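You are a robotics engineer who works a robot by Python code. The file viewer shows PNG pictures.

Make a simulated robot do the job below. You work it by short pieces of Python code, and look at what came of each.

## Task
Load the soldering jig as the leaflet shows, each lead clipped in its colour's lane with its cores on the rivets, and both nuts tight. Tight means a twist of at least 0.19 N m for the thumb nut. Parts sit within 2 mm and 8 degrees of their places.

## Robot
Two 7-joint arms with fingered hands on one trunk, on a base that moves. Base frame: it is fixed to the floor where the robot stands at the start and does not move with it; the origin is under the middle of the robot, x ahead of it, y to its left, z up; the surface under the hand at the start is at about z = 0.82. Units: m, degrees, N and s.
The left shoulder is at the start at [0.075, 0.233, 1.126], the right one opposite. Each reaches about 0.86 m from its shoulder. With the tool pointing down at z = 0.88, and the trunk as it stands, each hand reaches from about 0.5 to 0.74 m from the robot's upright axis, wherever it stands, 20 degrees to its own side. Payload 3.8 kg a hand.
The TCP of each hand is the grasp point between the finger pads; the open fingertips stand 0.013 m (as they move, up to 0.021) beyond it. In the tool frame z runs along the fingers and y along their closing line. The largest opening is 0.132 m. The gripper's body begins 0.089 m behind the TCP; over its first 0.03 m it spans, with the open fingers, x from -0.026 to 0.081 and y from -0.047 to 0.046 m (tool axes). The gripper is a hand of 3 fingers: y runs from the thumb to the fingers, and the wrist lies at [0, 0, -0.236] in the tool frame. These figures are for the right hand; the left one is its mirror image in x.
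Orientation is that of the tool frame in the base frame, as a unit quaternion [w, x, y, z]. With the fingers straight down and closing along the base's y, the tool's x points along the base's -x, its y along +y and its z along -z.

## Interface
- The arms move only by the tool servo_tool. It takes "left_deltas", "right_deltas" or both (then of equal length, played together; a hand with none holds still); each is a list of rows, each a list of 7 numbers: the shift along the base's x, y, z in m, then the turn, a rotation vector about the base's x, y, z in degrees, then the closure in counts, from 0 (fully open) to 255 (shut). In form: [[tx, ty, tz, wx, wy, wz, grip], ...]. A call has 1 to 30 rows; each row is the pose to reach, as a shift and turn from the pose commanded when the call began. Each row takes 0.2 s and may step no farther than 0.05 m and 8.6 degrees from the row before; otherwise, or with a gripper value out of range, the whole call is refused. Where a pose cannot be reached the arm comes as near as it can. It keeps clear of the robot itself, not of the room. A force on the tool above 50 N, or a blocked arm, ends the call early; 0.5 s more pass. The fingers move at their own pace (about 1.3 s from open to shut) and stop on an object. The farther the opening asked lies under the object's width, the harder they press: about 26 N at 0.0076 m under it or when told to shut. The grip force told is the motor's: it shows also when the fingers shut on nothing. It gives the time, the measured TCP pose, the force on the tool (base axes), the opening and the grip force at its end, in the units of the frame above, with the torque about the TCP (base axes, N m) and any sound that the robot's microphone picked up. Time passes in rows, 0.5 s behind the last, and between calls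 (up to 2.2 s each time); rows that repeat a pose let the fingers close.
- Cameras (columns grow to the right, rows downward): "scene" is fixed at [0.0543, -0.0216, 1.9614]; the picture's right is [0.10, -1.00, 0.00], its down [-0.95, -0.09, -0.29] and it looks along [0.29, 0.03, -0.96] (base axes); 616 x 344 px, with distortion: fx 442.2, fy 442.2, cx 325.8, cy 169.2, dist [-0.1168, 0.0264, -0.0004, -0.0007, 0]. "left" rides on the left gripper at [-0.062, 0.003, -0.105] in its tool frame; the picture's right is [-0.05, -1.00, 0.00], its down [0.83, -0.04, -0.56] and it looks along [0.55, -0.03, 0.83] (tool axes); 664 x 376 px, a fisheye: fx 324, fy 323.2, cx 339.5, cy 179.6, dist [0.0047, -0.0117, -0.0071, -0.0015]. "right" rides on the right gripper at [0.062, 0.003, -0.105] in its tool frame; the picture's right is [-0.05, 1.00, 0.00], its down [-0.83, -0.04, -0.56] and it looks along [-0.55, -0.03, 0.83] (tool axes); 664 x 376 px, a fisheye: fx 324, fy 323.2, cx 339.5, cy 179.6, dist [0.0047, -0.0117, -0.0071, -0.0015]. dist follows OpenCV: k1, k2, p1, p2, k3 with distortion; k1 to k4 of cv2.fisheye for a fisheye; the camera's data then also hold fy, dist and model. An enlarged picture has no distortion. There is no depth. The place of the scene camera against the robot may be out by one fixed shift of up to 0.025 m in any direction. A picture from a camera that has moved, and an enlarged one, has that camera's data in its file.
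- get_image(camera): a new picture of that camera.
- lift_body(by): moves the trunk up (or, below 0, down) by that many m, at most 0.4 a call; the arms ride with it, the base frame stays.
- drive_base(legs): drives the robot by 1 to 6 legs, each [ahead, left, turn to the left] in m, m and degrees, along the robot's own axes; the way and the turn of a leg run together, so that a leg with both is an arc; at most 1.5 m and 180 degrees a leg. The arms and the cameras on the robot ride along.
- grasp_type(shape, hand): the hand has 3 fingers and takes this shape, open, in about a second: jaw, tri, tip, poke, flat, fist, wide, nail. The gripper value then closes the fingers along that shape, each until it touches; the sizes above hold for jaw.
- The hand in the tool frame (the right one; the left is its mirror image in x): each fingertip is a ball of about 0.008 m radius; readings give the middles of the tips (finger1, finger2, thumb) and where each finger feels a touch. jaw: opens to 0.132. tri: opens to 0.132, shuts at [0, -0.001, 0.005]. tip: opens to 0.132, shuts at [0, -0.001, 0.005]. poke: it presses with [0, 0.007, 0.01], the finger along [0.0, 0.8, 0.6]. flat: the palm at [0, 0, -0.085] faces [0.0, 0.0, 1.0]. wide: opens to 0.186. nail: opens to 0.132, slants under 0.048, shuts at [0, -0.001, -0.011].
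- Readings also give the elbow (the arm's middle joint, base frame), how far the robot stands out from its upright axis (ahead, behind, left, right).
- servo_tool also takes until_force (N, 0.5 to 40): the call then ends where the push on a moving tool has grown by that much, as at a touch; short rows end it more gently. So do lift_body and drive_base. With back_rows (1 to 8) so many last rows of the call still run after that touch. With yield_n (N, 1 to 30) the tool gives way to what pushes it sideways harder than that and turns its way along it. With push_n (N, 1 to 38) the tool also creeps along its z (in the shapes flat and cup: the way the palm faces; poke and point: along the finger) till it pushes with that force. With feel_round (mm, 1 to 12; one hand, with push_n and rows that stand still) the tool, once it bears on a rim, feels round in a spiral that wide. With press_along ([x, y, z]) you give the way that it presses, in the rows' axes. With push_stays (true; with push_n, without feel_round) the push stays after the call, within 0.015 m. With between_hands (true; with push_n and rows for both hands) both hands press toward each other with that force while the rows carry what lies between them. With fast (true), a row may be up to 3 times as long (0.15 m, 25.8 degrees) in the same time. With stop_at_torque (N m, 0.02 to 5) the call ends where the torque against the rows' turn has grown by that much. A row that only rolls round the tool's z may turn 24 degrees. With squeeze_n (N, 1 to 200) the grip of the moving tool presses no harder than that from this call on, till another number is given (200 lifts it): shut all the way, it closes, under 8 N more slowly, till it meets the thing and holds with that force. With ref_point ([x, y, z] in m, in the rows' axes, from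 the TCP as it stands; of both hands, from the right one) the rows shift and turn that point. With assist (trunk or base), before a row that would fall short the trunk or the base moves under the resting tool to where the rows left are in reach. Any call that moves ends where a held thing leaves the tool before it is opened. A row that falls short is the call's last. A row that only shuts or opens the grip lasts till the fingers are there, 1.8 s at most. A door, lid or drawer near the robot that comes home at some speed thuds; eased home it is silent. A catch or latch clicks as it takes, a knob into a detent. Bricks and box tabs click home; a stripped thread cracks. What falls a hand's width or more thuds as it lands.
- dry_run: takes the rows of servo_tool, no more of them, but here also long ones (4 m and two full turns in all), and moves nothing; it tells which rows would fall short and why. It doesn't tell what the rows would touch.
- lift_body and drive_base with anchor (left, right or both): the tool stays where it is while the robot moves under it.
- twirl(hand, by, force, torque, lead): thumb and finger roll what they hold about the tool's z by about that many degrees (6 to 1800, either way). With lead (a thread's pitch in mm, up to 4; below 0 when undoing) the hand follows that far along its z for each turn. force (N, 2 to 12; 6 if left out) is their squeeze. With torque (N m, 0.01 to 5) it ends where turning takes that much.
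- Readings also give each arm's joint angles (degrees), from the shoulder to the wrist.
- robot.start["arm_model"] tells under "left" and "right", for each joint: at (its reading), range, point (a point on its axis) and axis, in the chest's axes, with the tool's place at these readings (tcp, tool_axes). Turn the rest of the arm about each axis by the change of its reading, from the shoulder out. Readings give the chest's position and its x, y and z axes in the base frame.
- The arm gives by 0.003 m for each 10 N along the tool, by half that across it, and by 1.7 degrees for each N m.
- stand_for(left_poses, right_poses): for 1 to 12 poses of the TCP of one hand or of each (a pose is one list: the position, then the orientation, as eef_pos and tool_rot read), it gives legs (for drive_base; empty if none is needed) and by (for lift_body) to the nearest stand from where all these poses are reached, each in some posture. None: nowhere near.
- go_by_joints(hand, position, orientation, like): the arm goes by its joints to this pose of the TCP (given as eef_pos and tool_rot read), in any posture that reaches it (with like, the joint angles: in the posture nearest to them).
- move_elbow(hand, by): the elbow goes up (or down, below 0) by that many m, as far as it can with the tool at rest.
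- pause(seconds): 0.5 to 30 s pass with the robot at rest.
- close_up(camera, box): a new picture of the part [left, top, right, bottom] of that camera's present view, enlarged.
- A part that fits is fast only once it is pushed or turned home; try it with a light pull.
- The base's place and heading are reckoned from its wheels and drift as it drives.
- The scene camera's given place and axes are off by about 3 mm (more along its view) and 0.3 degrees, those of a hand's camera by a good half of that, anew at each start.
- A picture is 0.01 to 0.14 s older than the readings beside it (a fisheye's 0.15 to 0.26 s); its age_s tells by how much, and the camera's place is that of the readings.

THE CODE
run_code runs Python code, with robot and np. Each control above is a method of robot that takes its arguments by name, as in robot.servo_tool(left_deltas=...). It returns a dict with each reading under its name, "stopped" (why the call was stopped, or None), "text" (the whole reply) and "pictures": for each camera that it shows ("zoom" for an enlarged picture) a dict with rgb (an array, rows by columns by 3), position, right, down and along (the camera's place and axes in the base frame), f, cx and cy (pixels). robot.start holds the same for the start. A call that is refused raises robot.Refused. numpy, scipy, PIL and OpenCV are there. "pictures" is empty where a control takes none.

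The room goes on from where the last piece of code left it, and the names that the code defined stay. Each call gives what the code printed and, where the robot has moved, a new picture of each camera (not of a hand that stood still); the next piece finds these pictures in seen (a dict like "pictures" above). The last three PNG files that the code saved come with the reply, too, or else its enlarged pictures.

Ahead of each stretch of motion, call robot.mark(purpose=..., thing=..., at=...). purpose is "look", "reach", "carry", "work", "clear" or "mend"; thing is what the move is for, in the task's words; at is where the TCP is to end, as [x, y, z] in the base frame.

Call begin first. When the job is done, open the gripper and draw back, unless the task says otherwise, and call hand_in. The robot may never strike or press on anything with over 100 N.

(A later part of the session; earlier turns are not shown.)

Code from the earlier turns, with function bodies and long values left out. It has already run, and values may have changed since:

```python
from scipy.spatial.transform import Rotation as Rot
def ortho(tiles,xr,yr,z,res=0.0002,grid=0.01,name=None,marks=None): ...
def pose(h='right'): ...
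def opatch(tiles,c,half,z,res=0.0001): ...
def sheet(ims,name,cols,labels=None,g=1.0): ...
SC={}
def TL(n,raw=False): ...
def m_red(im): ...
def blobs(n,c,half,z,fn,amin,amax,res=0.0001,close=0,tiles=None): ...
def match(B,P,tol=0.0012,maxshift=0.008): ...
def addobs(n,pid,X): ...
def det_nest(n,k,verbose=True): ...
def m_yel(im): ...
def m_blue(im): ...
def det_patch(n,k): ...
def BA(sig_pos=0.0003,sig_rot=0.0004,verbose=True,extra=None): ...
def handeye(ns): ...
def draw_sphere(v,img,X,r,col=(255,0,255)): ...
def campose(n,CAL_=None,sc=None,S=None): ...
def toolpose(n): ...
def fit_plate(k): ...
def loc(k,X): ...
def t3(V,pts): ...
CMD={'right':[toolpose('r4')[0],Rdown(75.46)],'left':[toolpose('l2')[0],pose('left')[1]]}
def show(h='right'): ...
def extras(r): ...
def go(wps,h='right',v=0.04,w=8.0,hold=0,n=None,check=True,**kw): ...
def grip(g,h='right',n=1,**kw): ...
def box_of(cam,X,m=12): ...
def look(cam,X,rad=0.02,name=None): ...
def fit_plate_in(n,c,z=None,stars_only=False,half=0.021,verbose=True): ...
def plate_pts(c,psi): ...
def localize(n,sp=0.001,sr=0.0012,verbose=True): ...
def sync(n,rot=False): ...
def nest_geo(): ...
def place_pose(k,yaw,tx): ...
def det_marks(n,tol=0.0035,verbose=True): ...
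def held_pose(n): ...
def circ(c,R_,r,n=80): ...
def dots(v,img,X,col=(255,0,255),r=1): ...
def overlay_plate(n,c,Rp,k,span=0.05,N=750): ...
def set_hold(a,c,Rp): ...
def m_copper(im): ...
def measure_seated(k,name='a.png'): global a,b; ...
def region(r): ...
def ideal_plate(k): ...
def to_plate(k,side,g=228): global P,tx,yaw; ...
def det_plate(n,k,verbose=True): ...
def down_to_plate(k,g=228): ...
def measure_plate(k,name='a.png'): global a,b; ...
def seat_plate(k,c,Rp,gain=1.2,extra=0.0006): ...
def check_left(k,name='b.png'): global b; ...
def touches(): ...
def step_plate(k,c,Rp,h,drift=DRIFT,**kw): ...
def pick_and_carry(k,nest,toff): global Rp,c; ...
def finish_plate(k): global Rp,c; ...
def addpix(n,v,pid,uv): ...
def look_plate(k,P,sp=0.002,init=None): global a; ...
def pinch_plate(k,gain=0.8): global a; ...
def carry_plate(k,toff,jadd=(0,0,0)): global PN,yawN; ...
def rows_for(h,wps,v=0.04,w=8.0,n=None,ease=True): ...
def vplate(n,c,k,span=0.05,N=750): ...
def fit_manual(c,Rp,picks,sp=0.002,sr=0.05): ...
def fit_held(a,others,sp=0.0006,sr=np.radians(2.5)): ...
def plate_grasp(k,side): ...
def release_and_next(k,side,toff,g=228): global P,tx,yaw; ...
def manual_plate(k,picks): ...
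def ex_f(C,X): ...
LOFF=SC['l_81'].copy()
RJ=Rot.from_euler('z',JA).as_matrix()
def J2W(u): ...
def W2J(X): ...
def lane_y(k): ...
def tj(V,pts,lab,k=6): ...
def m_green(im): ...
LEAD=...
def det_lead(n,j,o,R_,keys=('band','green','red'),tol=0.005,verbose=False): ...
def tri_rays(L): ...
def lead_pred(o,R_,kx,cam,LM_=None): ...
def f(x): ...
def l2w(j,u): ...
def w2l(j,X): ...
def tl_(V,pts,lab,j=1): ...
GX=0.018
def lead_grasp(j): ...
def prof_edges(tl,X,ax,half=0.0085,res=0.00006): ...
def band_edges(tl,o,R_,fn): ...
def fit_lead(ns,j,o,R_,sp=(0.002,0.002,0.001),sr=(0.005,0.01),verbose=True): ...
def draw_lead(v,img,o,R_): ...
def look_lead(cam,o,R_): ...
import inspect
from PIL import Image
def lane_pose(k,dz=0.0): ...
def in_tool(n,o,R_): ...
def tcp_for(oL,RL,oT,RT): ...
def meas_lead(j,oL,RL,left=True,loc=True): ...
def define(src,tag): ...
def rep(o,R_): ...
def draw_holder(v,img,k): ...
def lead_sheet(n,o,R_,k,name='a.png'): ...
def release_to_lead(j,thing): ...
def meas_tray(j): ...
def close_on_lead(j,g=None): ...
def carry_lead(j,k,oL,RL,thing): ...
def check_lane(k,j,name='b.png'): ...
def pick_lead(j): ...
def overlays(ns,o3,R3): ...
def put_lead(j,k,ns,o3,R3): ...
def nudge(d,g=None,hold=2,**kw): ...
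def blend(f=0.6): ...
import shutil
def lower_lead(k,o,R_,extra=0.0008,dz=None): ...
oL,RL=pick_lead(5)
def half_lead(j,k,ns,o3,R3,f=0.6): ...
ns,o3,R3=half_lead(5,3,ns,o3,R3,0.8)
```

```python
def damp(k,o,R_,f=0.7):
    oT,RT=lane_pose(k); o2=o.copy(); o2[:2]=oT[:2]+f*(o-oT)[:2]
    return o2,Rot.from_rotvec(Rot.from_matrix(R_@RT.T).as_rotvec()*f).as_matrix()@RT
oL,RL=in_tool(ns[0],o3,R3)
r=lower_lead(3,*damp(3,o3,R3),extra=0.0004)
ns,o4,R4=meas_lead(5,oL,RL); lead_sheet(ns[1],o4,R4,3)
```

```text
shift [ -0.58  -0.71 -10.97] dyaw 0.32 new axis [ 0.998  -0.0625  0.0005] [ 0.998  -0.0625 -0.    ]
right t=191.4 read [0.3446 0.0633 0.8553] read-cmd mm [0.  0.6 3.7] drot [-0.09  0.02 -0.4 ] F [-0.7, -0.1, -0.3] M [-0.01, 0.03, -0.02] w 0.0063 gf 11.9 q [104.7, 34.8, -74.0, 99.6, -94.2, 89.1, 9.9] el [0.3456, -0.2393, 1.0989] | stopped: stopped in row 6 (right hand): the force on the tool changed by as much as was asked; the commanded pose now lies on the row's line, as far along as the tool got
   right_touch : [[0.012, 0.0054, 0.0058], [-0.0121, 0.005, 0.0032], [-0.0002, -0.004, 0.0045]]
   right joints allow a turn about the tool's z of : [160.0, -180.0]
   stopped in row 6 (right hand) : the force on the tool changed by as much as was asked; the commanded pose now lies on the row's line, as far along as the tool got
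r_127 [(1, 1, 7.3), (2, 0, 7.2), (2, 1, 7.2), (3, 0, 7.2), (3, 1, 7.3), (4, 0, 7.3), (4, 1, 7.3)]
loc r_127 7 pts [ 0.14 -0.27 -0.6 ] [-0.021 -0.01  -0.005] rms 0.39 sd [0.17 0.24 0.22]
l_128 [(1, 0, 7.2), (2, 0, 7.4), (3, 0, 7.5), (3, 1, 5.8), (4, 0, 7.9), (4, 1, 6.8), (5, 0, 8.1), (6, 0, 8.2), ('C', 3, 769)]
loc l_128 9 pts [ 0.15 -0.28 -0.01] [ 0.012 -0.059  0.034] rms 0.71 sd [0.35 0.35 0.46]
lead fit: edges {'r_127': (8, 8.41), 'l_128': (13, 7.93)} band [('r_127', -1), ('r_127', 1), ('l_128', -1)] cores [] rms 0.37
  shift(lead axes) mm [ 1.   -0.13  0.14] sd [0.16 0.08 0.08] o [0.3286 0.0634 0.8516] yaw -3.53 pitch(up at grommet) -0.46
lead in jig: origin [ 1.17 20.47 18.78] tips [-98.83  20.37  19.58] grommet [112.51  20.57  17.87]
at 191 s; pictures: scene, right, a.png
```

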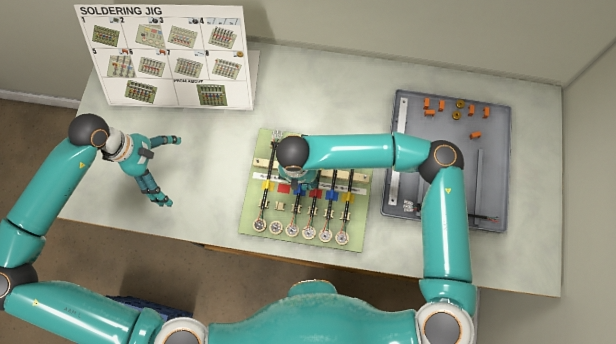

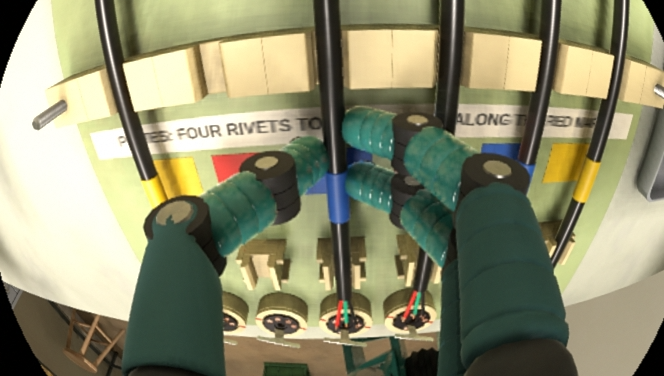

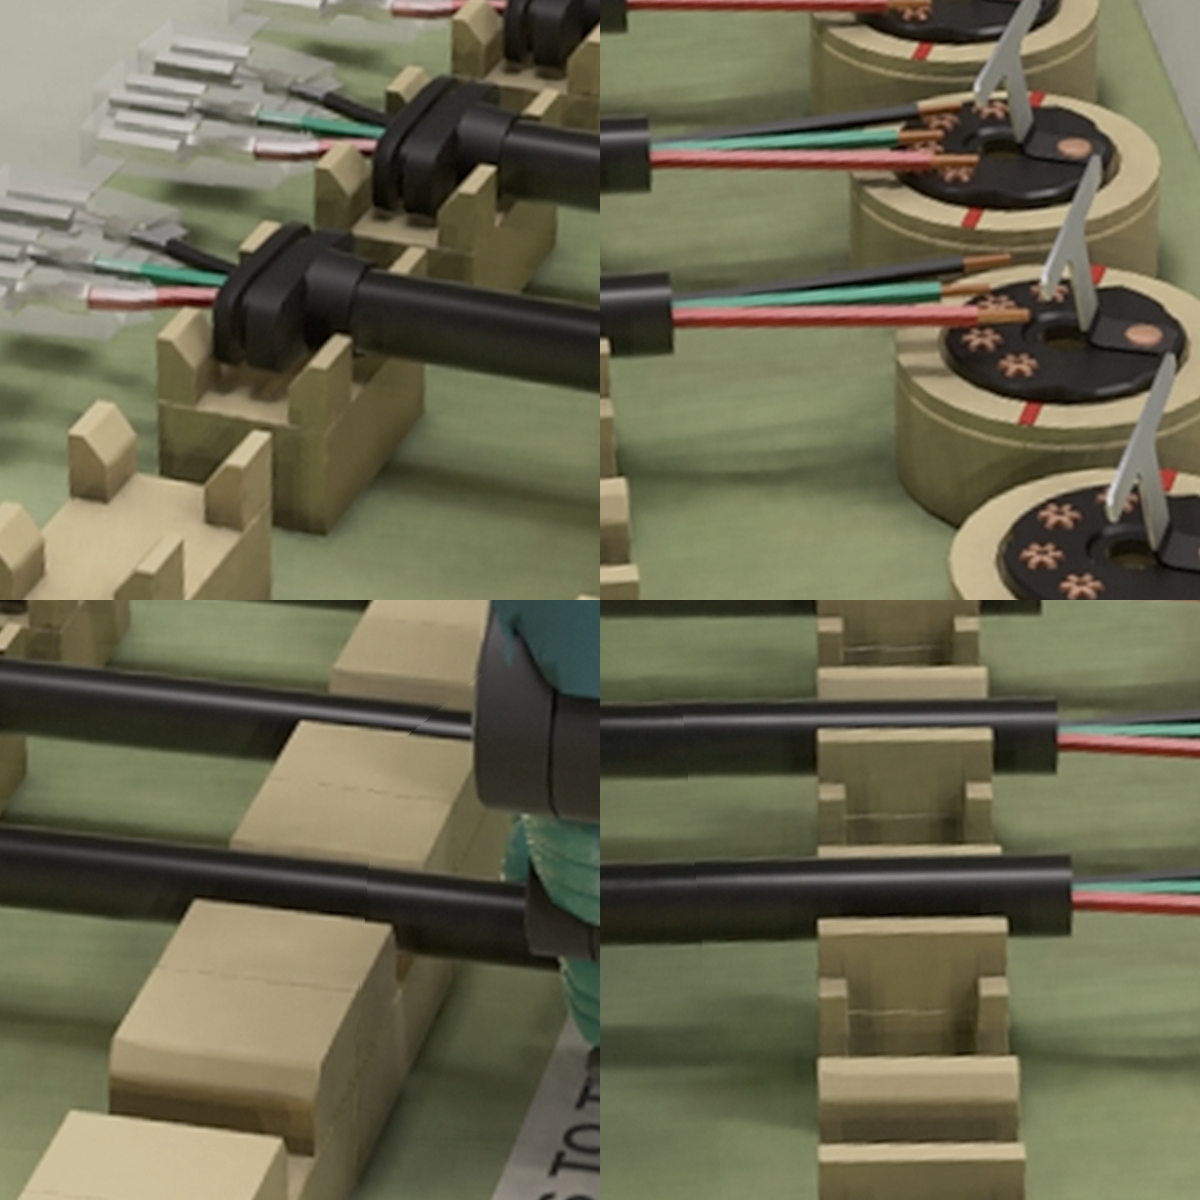

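```python
oL,RL=in_tool(ns[0],o4,R4)
r=nudge(RJ@np.array([-0.0008,0.0002,-0.0027]),until_force=3.5)
ns,o4,R4=meas_lead(5,oL,RL); lead_sheet(ns[1],o4,R4,3)
```

```text
right t=192.4 read [0.3449 0.0633 0.8538] read-cmd mm [ 1.1 -0.2  1.2] drot [-0.21  0.02 -0.28] F [0.9, 1.3, 0.6] M [-0.03, 0.03, -0.03] w 0.0063 gf 11.7 q [104.5, 34.7, -74.2, 99.9, -94.5, 88.8, 10.2] el [0.3483, -0.2338, 1.0955] | stopped: None
   right_mean force : [0.89, 1.06, 1.11]
   right_touch : [[0.0123, 0.0047, 0.0052], [-0.0119, 0.0051, 0.0043], [0.0, -0.0039, 0.0043]]
   right joints allow a turn about the tool's z of : [160.0, -180.0]
r_129 [(1, 1, 7.2), (2, 0, 7.2), (2, 1, 7.2), (3, 0, 7.3), (3, 1, 7.4), (4, 0, 7.3), (4, 1, 7.4)]
loc r_129 7 pts [ 0.03  0.3  -0.83] [ 0.089 -0.019  0.048] rms 0.50 sd [0.17 0.23 0.22]
l_130 [(1, 0, 7.1), (2, 0, 7.3), (3, 0, 7.6), (4, 0, 7.8), (4, 1, 6.9), (5, 0, 8.0), (6, 0, 8.1)]
loc l_130 7 pts [ 0.2  -0.15  0.1 ] [-0.003 -0.005  0.032] rms 0.34 sd [0.37 0.48 0.61]
lead fit: edges {'r_129': (11, 8.47), 'l_130': (14, 7.91)} band [('r_129', -1), ('r_129', 1), ('l_130', -1)] cores [] rms 0.39
  shift(lead axes) mm [ 0.04 -0.23 -0.86] sd [0.16 0.07 0.08] o [0.3278 0.0636 0.8492] yaw -3.53 pitch(up at grommet) 0.02
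lead in jig: origin [ 0.34 20.59 16.37] tips [-99.66  20.51  16.33] grommet [111.69  20.69  16.41]
at 192 s; pictures: scene, a.png
```

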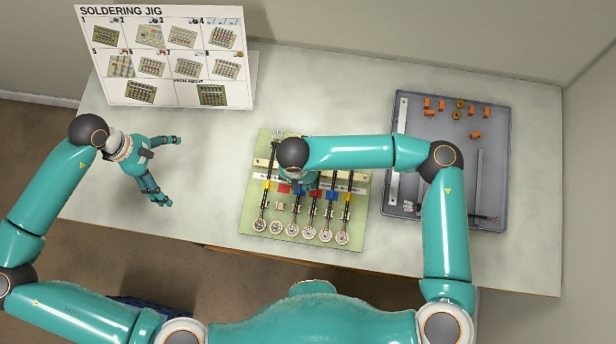

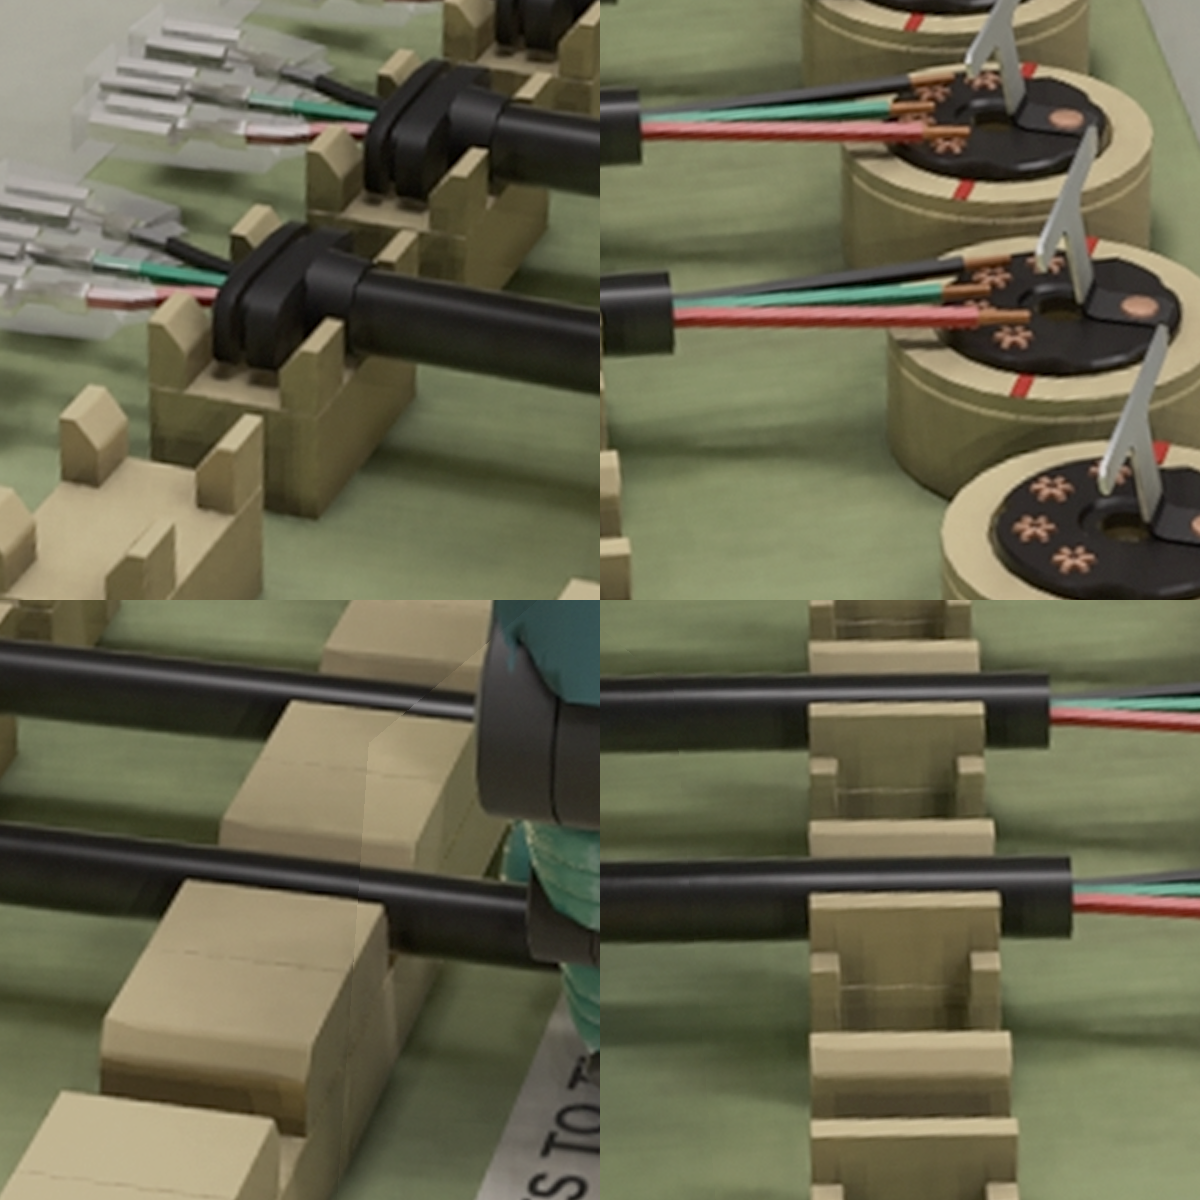

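```python
r=release_to_lead(6,('second blue lead','second red lead'))
a=meas_tray(6)
check_lane(3,5)
X=LEAD[6]['o']+LEAD[6]['R'][:,0]*GX
c=look('right',X+np.array([[-0.045,0.04,0],[-0.045,-0.05,0],[0.01,0,0]]),0.015)
i1=np.array(ortho(TL(c),(X[0]-0.06,X[0]+0.02),(X[1]-0.06,X[1]+0.05),0.825,res=0.0002))
i2=np.array(ortho(TL(c),(X[0]-0.06,X[0]+0.02),(X[1]-0.06,X[1]+0.05),0.839,res=0.0002))
sheet([i1,i2],'c.png',2,g=0.7); print(X)
```

```text
right t=193.8 read [0.3446 0.0631 0.8534] read-cmd mm [ 0.8 -0.4  0.8] drot [-0.21  0.02 -0.28] F [0.4, 0.4, 0.1] M [0.02, 0.0, 0.01] w 0.0164 gf 0.0 q [104.4, 34.7, -74.2, 99.9, -94.5, 88.8, 10.2] el [0.3475, -0.2348, 1.0986] | stopped: None
   right_mean force : [0.3, 0.31, 0.22]
   right joints allow a turn about the tool's z of : [160.0, -180.0]
   tips [[0.0119, 0.0154, 0.0055], [-0.0127, 0.0155, 0.0049], [0.0008, -0.0171, 0.0037]]
right t=197.3 read [ 0.3035 -0.3401  0.8723] read-cmd mm [ 0.4 -0.7 -1.8] drot [ 0.16 -0.01 -0.47] F [-0.8, 0.6, -0.5] M [0.0, 0.01, 0.01] w 0.0164 gf 0.0 q [73.7, 111.7, -63.3, 133.6, -83.5, 69.2, -124.4] el [0.1129, -0.543, 1.2141] | stopped: None
   right_mean force : [0.17, -0.38, -0.11]
   right joints allow a turn about the tool's z of : [290.0, -40.0]
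lead fit: edges {'r_131': (14, 8.32)} band [('r_131', -1), ('r_131', 1)] cores ['green', 'red'] rms 0.39
  shift(lead axes) mm [ 3.13 -0.06  0.11] sd [0.3  0.06 0.38] o [ 0.3022 -0.3546  0.8394] yaw 86.43 pitch(up at grommet) -0.03
lead grasp pt in tool [ 3.19 -0.36 33.71]
loc l_132 7 pts [ 0.33 -0.19 -0.12] [ 0.012 -0.01   0.049] rms 0.41 sd [0.37 0.48 0.61]
lead fit: edges {'l_132': (15, 7.98)} band [('l_132', -1)] cores [] rms 0.28
  shift(lead axes) mm [-0.12 -0.    0.07] sd [0.2  0.3  0.18] o [0.3274 0.064  0.8492] yaw -3.58 pitch(up at grommet) -0.03
lead in jig: origin [-0.12 21.01 16.37] tips [-100.12   21.01   16.41] grommet [111.23  21.01  16.32]
[ 0.3033 -0.3366  0.8394]
at 197 s; pictures: scene, right, a.png, b.png, c.png
```

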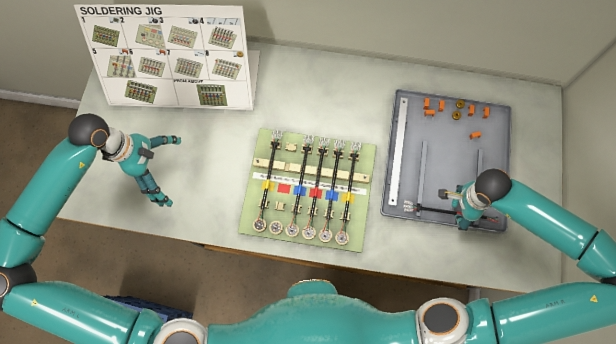

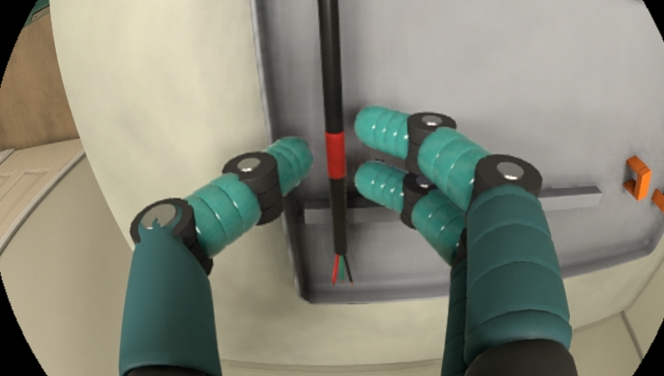

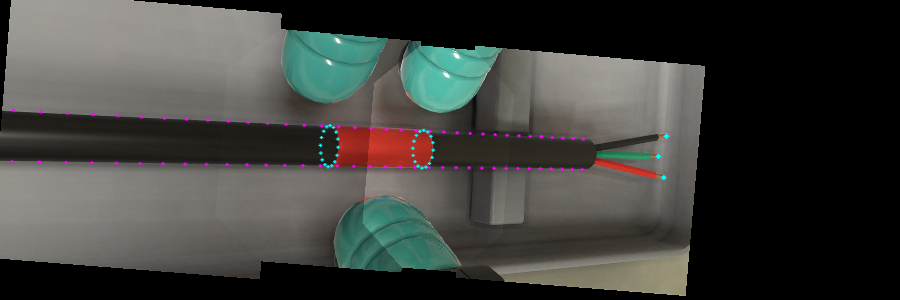

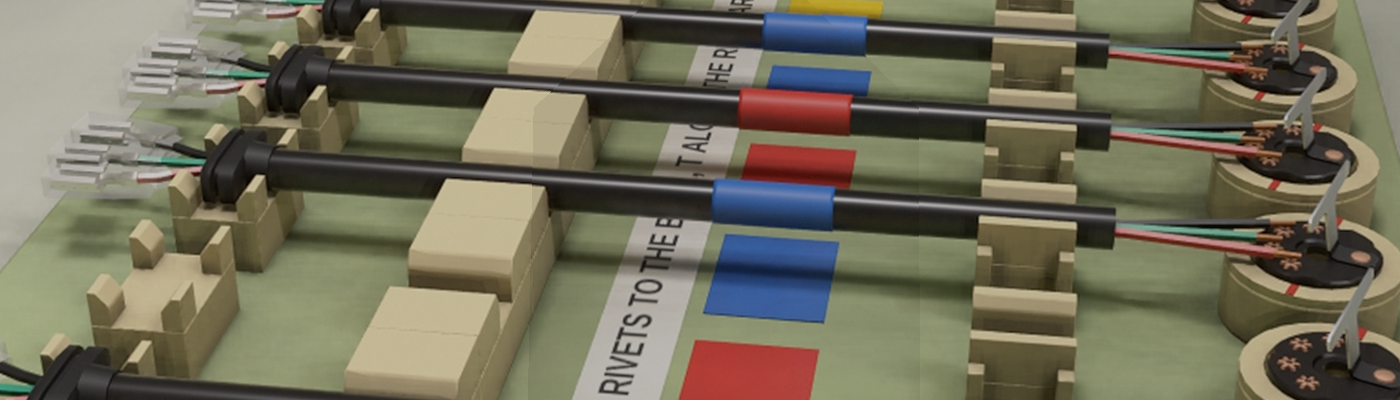

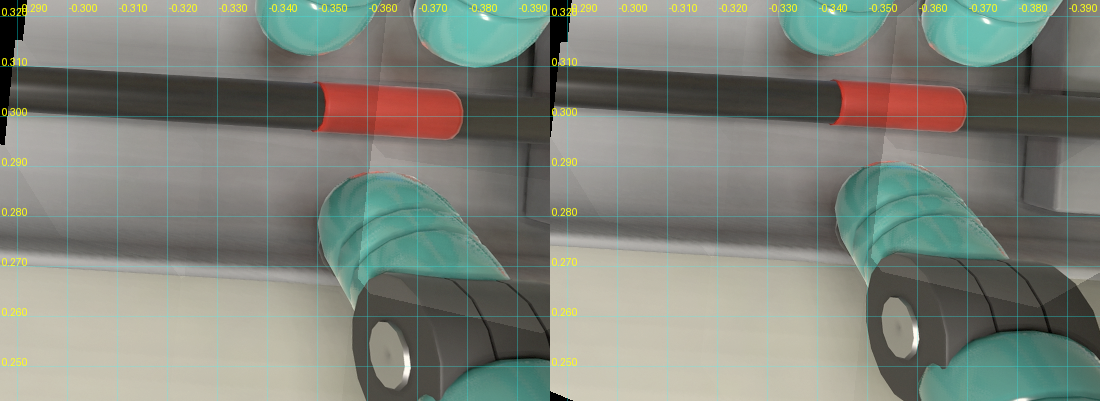

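```python
s=look('scene',np.array([[0.27,-0.15,0.83],[0.27,-0.30,0.83],[0.33,-0.15,0.83]]),0.02)
b=look('left',np.array([[0.27,-0.15,0.83],[0.27,-0.30,0.83],[0.33,-0.15,0.83]]),0.02); SC[b]=LOFF.copy()
ims=[]
for z in (0.836,0.842):
    for n in (s,b): ims.append(np.array(ortho(TL(n),(0.26,0.33),(-0.24,-0.13),z,res=0.0002)))
sheet(ims,'a.png',2,g=0.7)
```

```text
at 197 s; pictures: a.png
```

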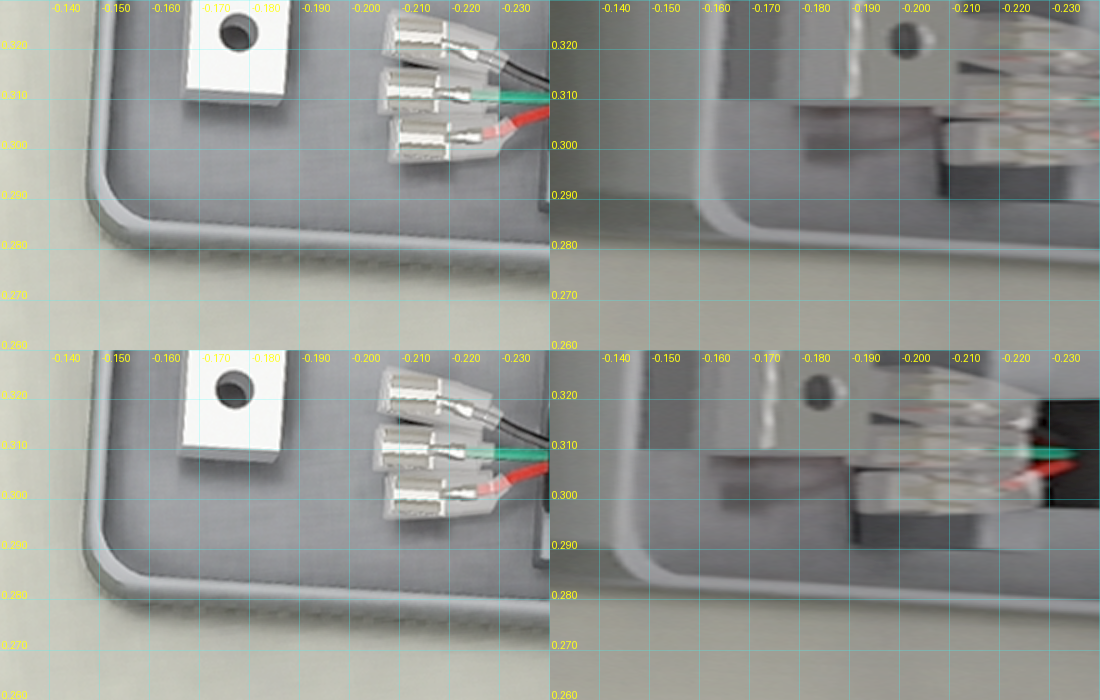

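```python
blend(0.4)
define(inspect.getsource(pick_lead).replace("[0,-0.0005,0.0040]","[0,-0.0012,0.0040]").replace("v=0.010,hold=3)","v=0.005,hold=2,until_force=4); assert not st['stopped']").replace("abs(g[1]+0.6)<2","abs(g[1]+0.9)<2.2"),'pick_lead6')
oL,RL=pick_lead(6)
```

```text
right t=199.7 read [ 0.3057 -0.3377  0.8432] read-cmd mm [ 1.2 -1.  -0.2] drot [ 0.16 -0.01 -0.49] F [0.2, 0.5, -0.1] M [-0.01, -0.01, 0.04] w 0.0164 gf 0.1 q [70.7, 108.3, -65.0, 132.8, -88.5, 66.6, -122.0] el [0.1268, -0.5431, 1.1969] | stopped: None
   right_mean force : [0.33, -0.07, 0.13]
   right joints allow a turn about the tool's z of : [290.0, -50.0]
lead fit: edges {'r_136': (14, 8.26)} band [('r_136', -1), ('r_136', 1)] cores ['red'] rms 0.64
  shift(lead axes) mm [ 0.4  -0.55 -0.09] sd [0.34 0.06 0.37] o [ 0.3028 -0.3542  0.8393] yaw 86.49 pitch(up at grommet) -0.02
lead grasp pt in tool [ 1.31 -2.18  4.29]
right t=200.8 read [ 0.3058 -0.3378  0.8432] read-cmd mm [ 1.3 -1.1 -0.2] drot [ 0.16 -0.01 -0.41] F [0.5, -0.5, 0.8] M [0.02, -0.01, 0.0] w 0.0066 gf 12.3 q [70.7, 108.3, -65.0, 132.8, -88.5, 66.6, -122.0] el [0.1268, -0.5431, 1.1969] | stopped: None
   right_mean force : [0.36, 0.19, 0.32]
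   right_touch : [[0.011, 0.003, 0.0056], [-0.012, 0.004, 0.0051], [-0.0004, -0.0052, 0.0045]]
   right joints allow a turn about the tool's z of : [290.0, -50.0]
   tips [[0.0118, 0.0093, 0.0051], [-0.0118, 0.0098, 0.0047], [-0.0003, -0.0124, 0.0026]]
lead fit: edges {'r_137': (10, 8.28)} band [('r_137', -1), ('r_137', 1)] cores ['red'] rms 0.37
  shift(lead axes) mm [-0.46 -1.37  0.09] sd [0.39 0.07 0.45] o [ 0.3041 -0.3547  0.8394] yaw 87.20 pitch(up at grommet) -0.03
held [-17.1   -1.02   4.19] [ 1.     -0.0049  0.0006]
at 201 s; pictures: scene, right, a.png
```

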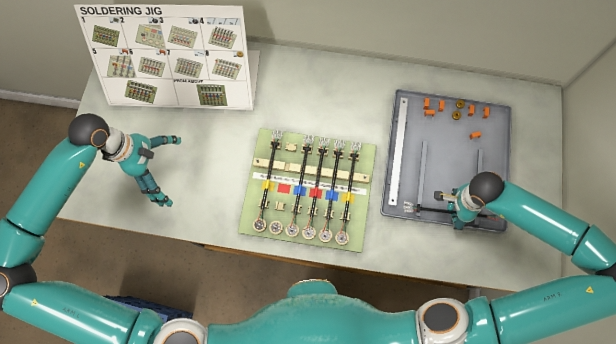

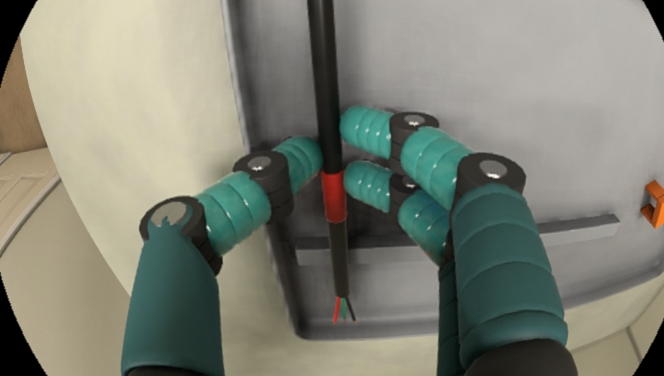

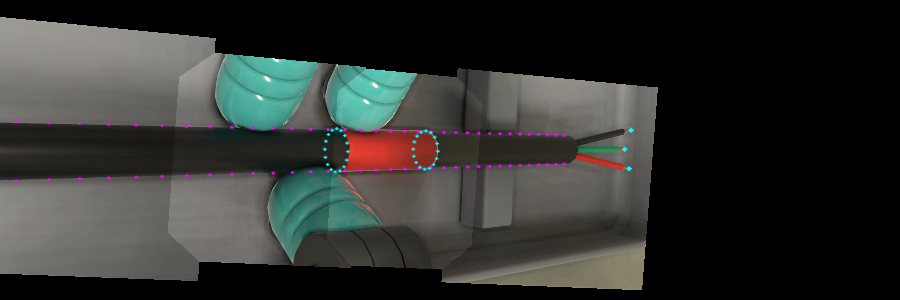

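```python
ns,o3,R3=carry_lead(6,2,oL,RL,'second red lead')
shutil.copy('a.png','b.png'); overlays(ns,o3,R3)
```

```text
right t=205.0 read [0.3471 0.1033 0.8743] read-cmd mm [ 0.  -0.5  1. ] drot [-0.12 -0.11 -0.19] F [-0.2, 0.1, 0.1] M [0.01, 0.01, -0.04] w 0.0059 gf 11.9 q [107.9, 28.2, -72.0, 91.1, -92.3, 91.4, 8.5] el [0.3456, -0.1953, 1.1037] | stopped: None
   right_mean force : [0.22, 0.12, -0.33]
   right_touch : [[0.0103, 0.0038, 0.0054], [-0.0127, 0.004, 0.005], [0.0002, -0.0057, 0.0039]]
   right joints allow a turn about the tool's z of : [160.0, -180.0]
r_138 [(1, 0, 7.0), (1, 1, 7.0), (2, 0, 7.1), (2, 1, 7.1), (3, 0, 7.1), (3, 1, 7.2)]
loc r_138 6 pts [ 0.37  0.36 -0.46] [ 0.158 -0.026  0.122] rms 1.28 sd [0.22 0.26 0.24]
l_139 [(1, 0, 7.1), (2, 0, 7.3), (3, 0, 7.5), (4, 0, 7.7), (4, 1, 7.0), (5, 0, 7.9), (6, 0, 8.0)]
loc l_139 7 pts [ 0.38 -0.24  0.05] [ 0.001 -0.01   0.042] rms 0.41 sd [0.37 0.48 0.61]
lead fit: edges {'r_138': (7, 8.15), 'l_139': (13, 7.91)} band [('r_138', -1), ('r_138', 1), ('l_139', -1)] cores [] rms 0.38
  shift(lead axes) mm [-0.81 -0.54 -0.93] sd [0.14 0.09 0.09] o [0.3292 0.1049 0.8692] yaw -2.81 pitch(up at grommet) -0.66
lead in jig: origin [-0.78 61.94 36.43] tips [-100.77   60.61   37.58] grommet [110.55  63.43  35.14]
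at 205 s; pictures: scene, right, b.png, a.png
```

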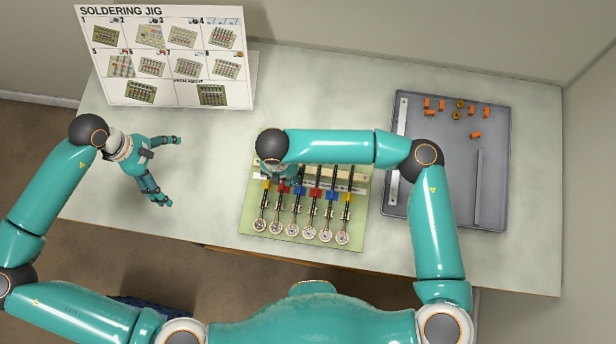

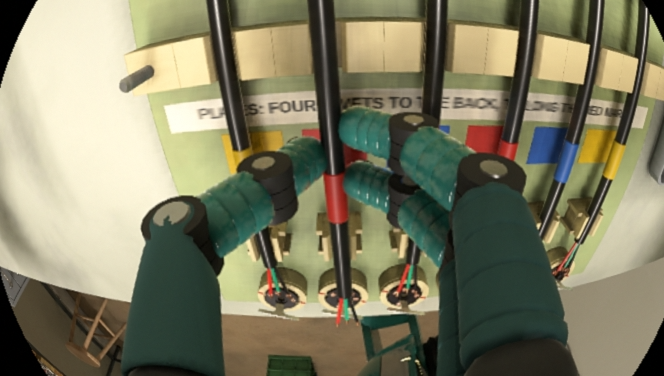

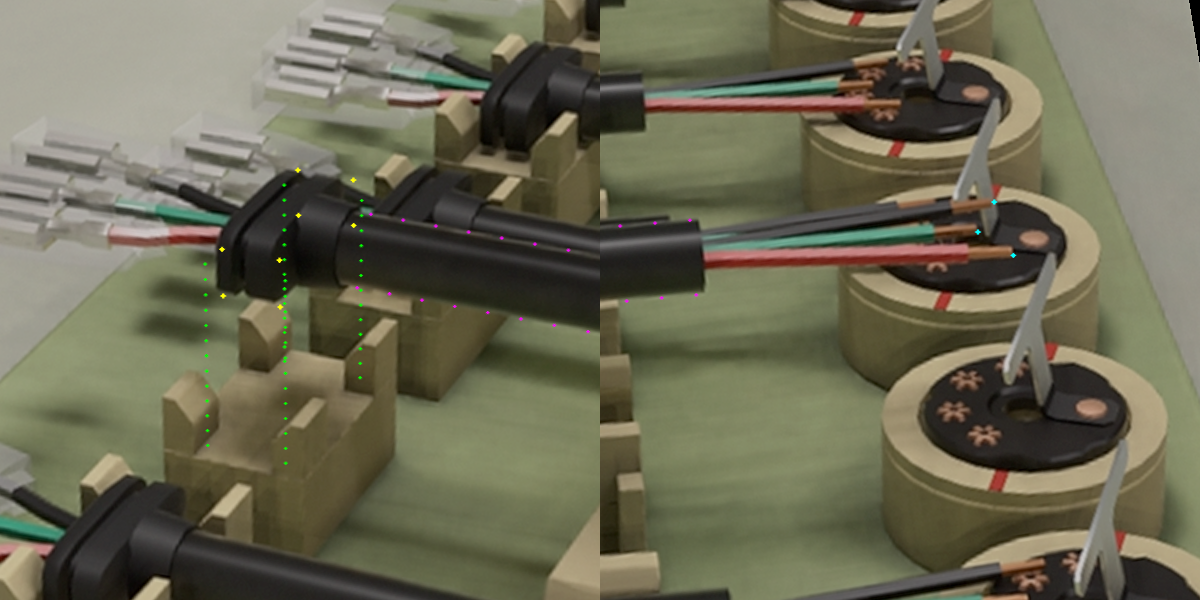

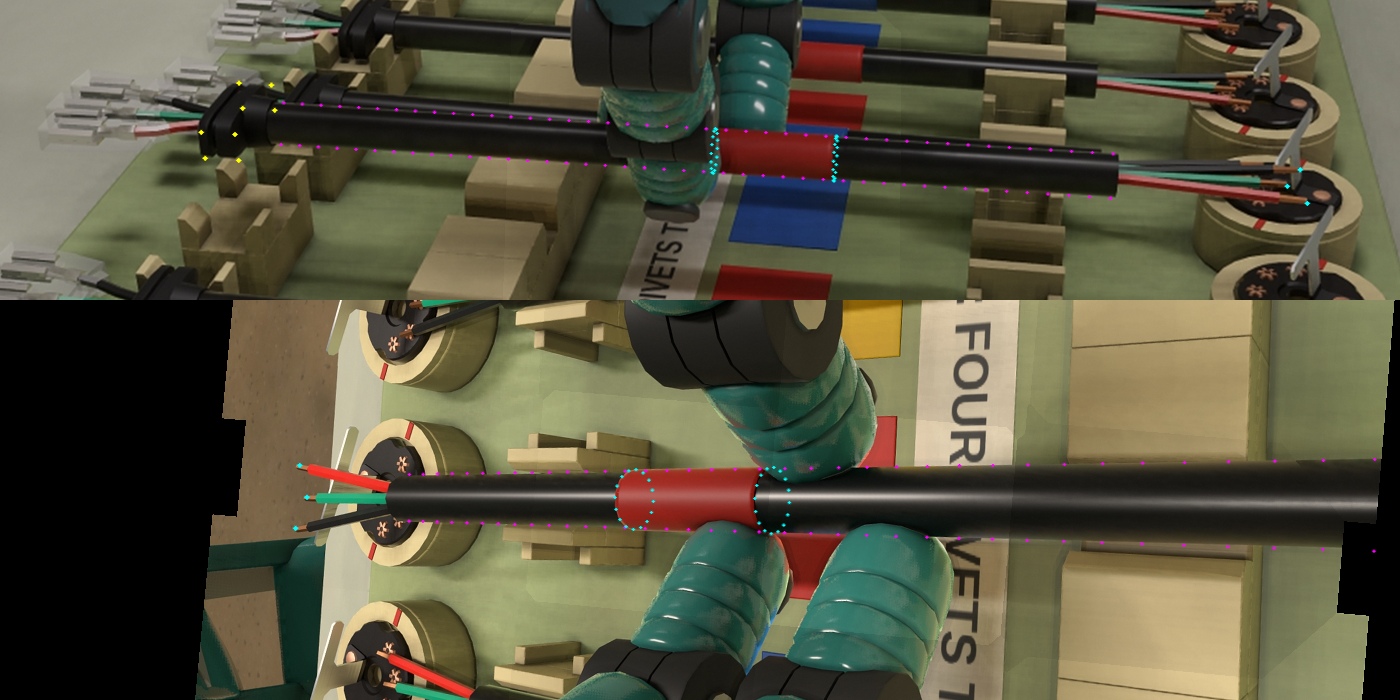

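```python
oL,RL=in_tool(ns[0],o3,R3)
od,Rd=damp(2,o3+RJ[:,0]*0.0003-[0,0,0.0006],R3,0.7)
r=lower_lead(2,od,Rd,dz=0.0105)
ns,o3,R3=meas_lead(6,oL,RL); overlays(ns,o3,R3)
```

```text
shift [  0.33   0.58 -19.39] dyaw -0.54 new axis [ 0.998  -0.0625  0.    ] [ 0.998  -0.0625 -0.    ]
right t=206.2 read [0.3488 0.1049 0.8663] read-cmd mm [1.4 0.5 1.9] drot [ 0.   -0.23 -0.15] F [0.7, 0.4, -0.3] M [0.02, 0.01, -0.02] w 0.0059 gf 12.6 q [107.3, 28.1, -72.6, 91.3, -93.4, 90.8, 9.2] el [0.3426, -0.1949, 1.097] | stopped: None
   right_mean force : [0.13, 0.11, -0.26]
   right_touch : [[0.0117, 0.0047, 0.0048], [-0.0122, 0.0039, 0.0047], [-0.0004, -0.0056, 0.0044]]
   right joints allow a turn about the tool's z of : [160.0, -180.0]
r_140 [(1, 0, 7.1), (1, 1, 7.2), (2, 0, 7.2), (2, 1, 7.2), (3, 0, 7.3), (3, 1, 7.3)]
loc r_140 6 pts [-0.06 -0.18 -0.97] [ 0.008 -0.012  0.005] rms 0.29 sd [0.2  0.25 0.23]
l_141 [(1, 0, 7.2), (2, 0, 7.4), (3, 0, 6.0), (4, 0, 7.8), (4, 1, 7.0), (5, 0, 8.0), (6, 0, 8.1)]
loc l_141 7 pts [ 0.16 -0.15  0.17] [ 0.002 -0.005  0.032] rms 1.76 sd [0.37 0.48 0.62]
lead fit: edges {'r_140': (9, 8.25), 'l_141': (15, 7.87)} band [('r_140', -1), ('r_140', 1), ('l_141', -1)] cores [] rms 0.85
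  shift(lead axes) mm [ 0.15 -0.99 -0.05] sd [0.22 0.1  0.09] o [0.3309 0.1056 0.8613] yaw -3.48 pitch(up at grommet) 0.06
lead in jig: origin [ 0.78 62.69 28.56] tips [-99.22  62.52  28.46] grommet [112.13  62.87  28.67]
at 206 s; pictures: scene, right, a.png
```

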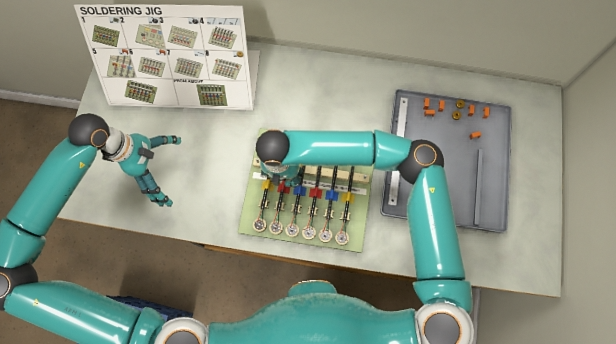

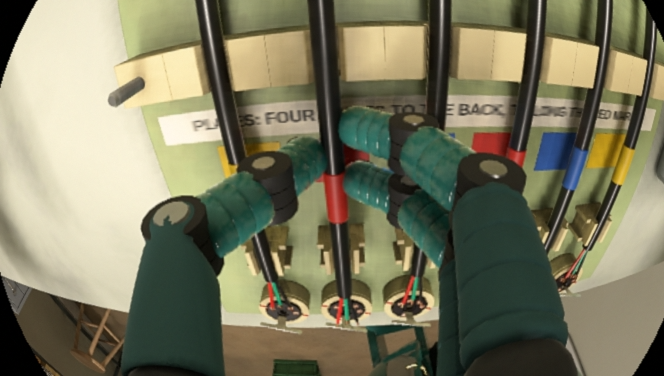

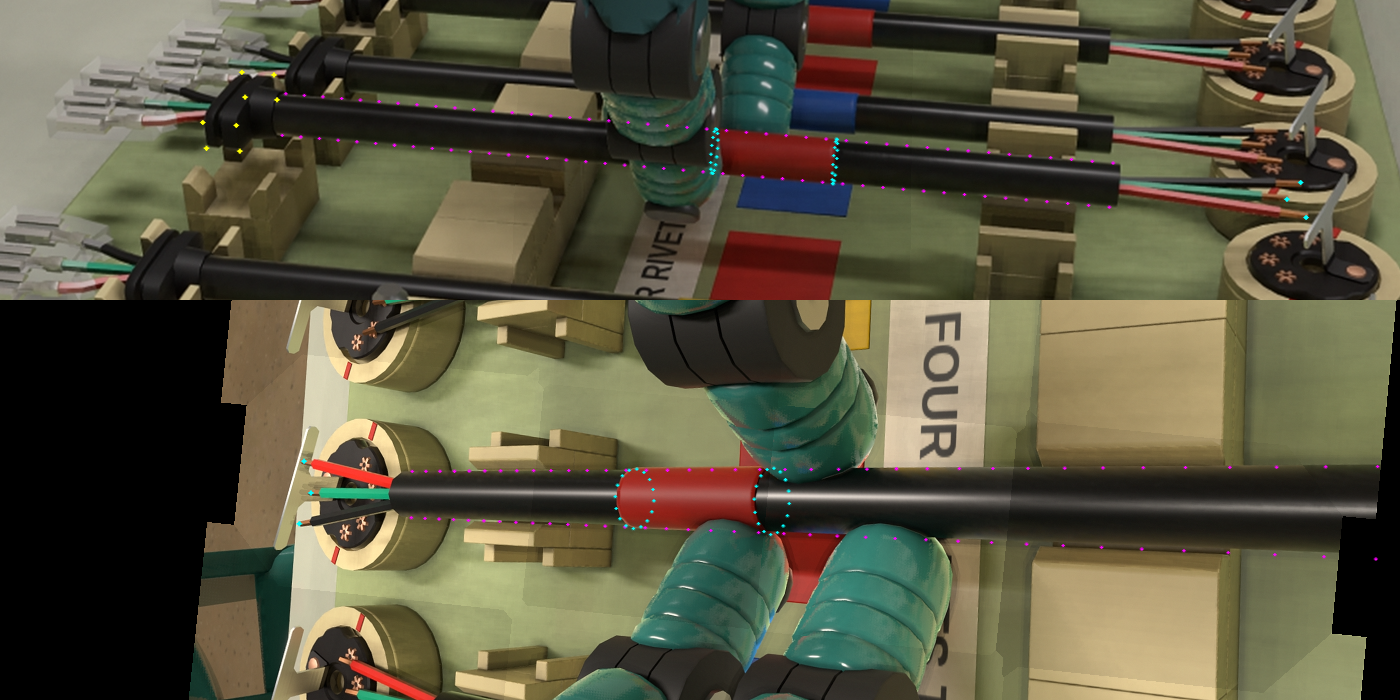

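```python
define(inspect.getsource(lower_lead).replace("until_force=2.0","until_force=3.0"),'lower_lead')
oL,RL=in_tool(ns[0],o3,R3)
r=lower_lead(2,*damp(2,o3,R3,0.8),extra=0.0002)
ns,o4,R4=meas_lead(6,oL,RL); lead_sheet(ns[1],o4,R4,2)
```

```text
shift [ -0.61   0.32 -12.26] dyaw 0.00 new axis [ 0.9981 -0.0611  0.0008] [ 0.998  -0.0625 -0.    ]
right t=207.8 read [0.3494 0.1053 0.8524] read-cmd mm [2.6 0.6 0.5] drot [ 0.   -0.23 -0.15] F [0.9, -0.3, 1.3] M [0.03, -0.01, -0.03] w 0.0051 gf 11.7 q [106.3, 27.8, -73.4, 91.1, -94.4, 89.8, 9.1] el [0.3439, -0.1993, 1.0929] | stopped: None
   right_touch : [[0.0107, 0.004, 0.0045], [-0.0124, 0.0037, 0.0053], [0.0003, -0.0049, 0.0054]]
   right joints allow a turn about the tool's z of : [160.0, -180.0]
r_142 [(1, 0, 7.1), (1, 1, 7.1), (2, 0, 7.2), (2, 1, 7.2), (3, 0, 7.2), (3, 1, 7.3)]
loc r_142 6 pts [-0.41 -0.24  0.34] [0.042 0.01  0.026] rms 0.71 sd [0.19 0.25 0.23]
l_143 [(1, 0, 7.1), (2, 0, 7.4), (3, 0, 7.5), (4, 0, 7.9), (4, 1, 6.9), (5, 0, 8.1), (6, 0, 8.2)]
loc l_143 7 pts [ 0.13 -0.29  0.03] [ 0.004 -0.005  0.027] rms 0.35 sd [0.37 0.48 0.61]
lead fit: edges {'r_142': (12, 8.28), 'l_143': (14, 7.95)} band [('r_142', -1), ('r_142', 1), ('l_143', -1)] cores [] rms 0.52
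  shift(lead axes) mm [-1.04 -1.15  0.82] sd [0.21 0.07 0.08] o [0.3307 0.1056 0.8491] yaw -3.61 pitch(up at grommet) -0.03
lead in jig: origin [ 0.58 62.7  16.32] tips [-99.42  62.75  16.37] grommet [111.93  62.64  16.27]
at 208 s; pictures: scene, right, a.png
```

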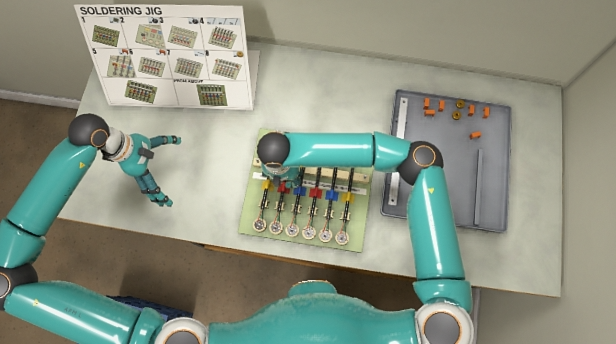

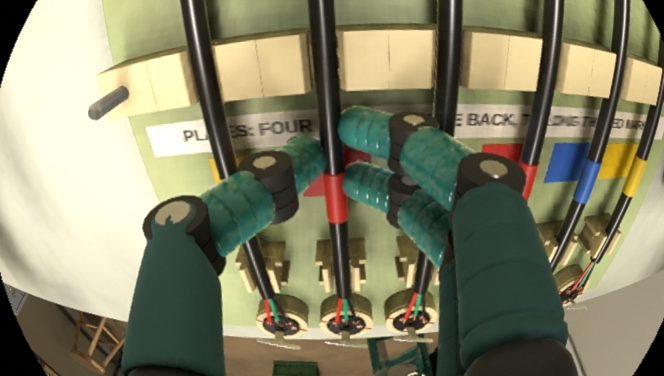

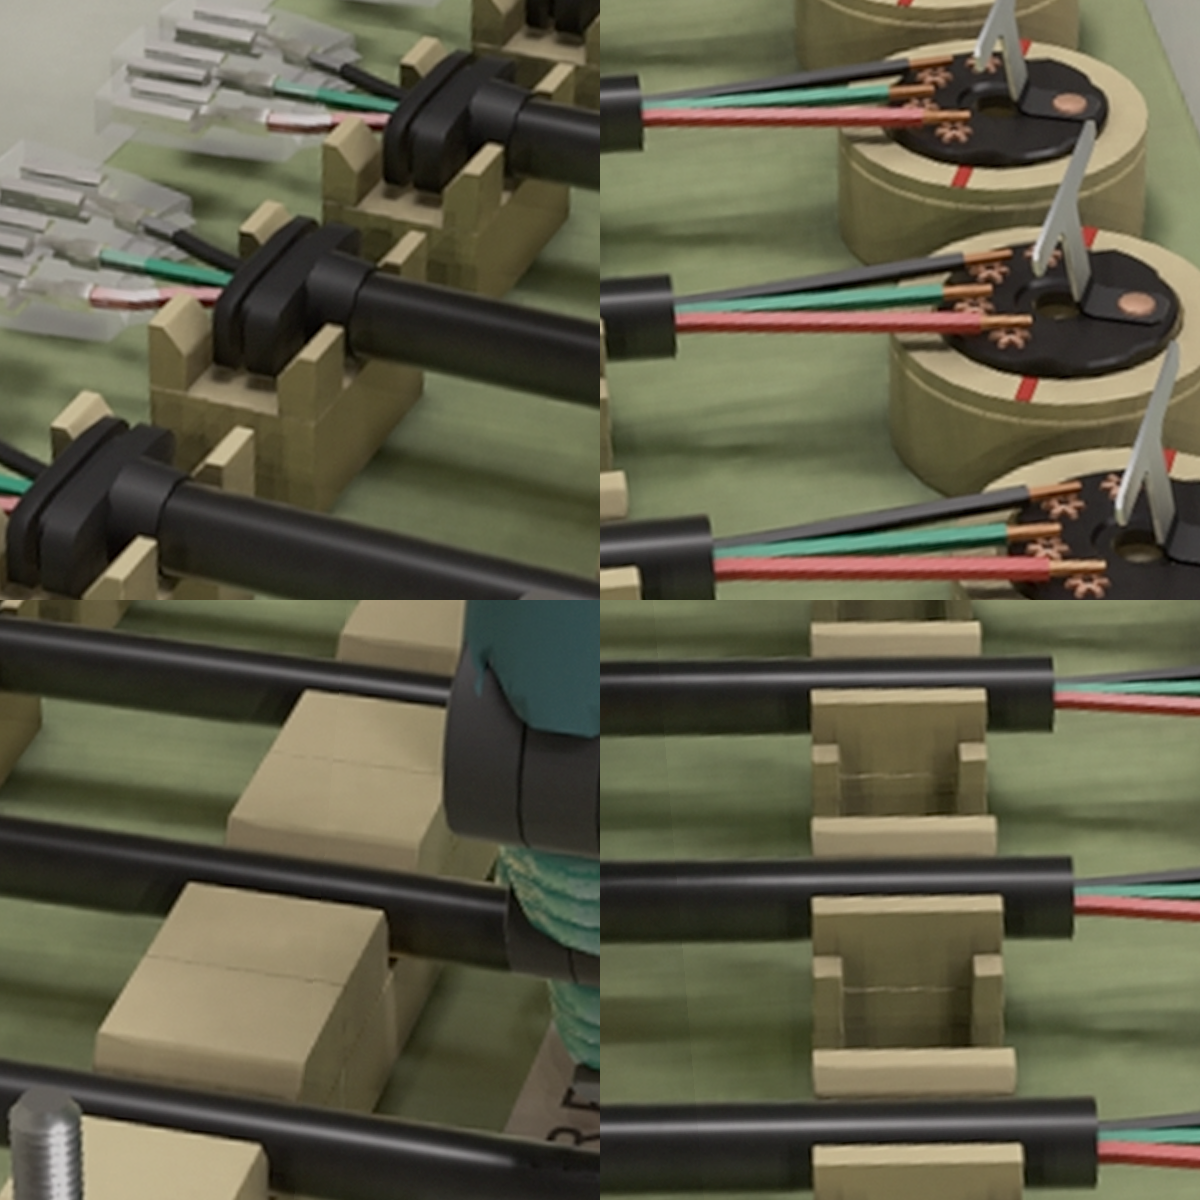

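```python
r=robot.close_up(camera='scene',box=[104,46,172,82]); Image.fromarray(r['pictures']['zoom']['rgb']).resize((1300,int(1300*r['pictures']['zoom']['rgb'].shape[0]/r['pictures']['zoom']['rgb'].shape[1])),Image.LANCZOS).save('a.png')
sc_=look('scene',np.array([[0.62,-0.25,0.84],[0.62,-0.44,0.84],[0.51,-0.41,0.84],[0.55,-0.25,0.84]]),0.015)
ortho(TL(sc_),(0.50,0.63),(-0.45,-0.24),0.8465,res=0.00016,name='b.png')
```

```text
at 208 s; pictures: a.png, b.png
```

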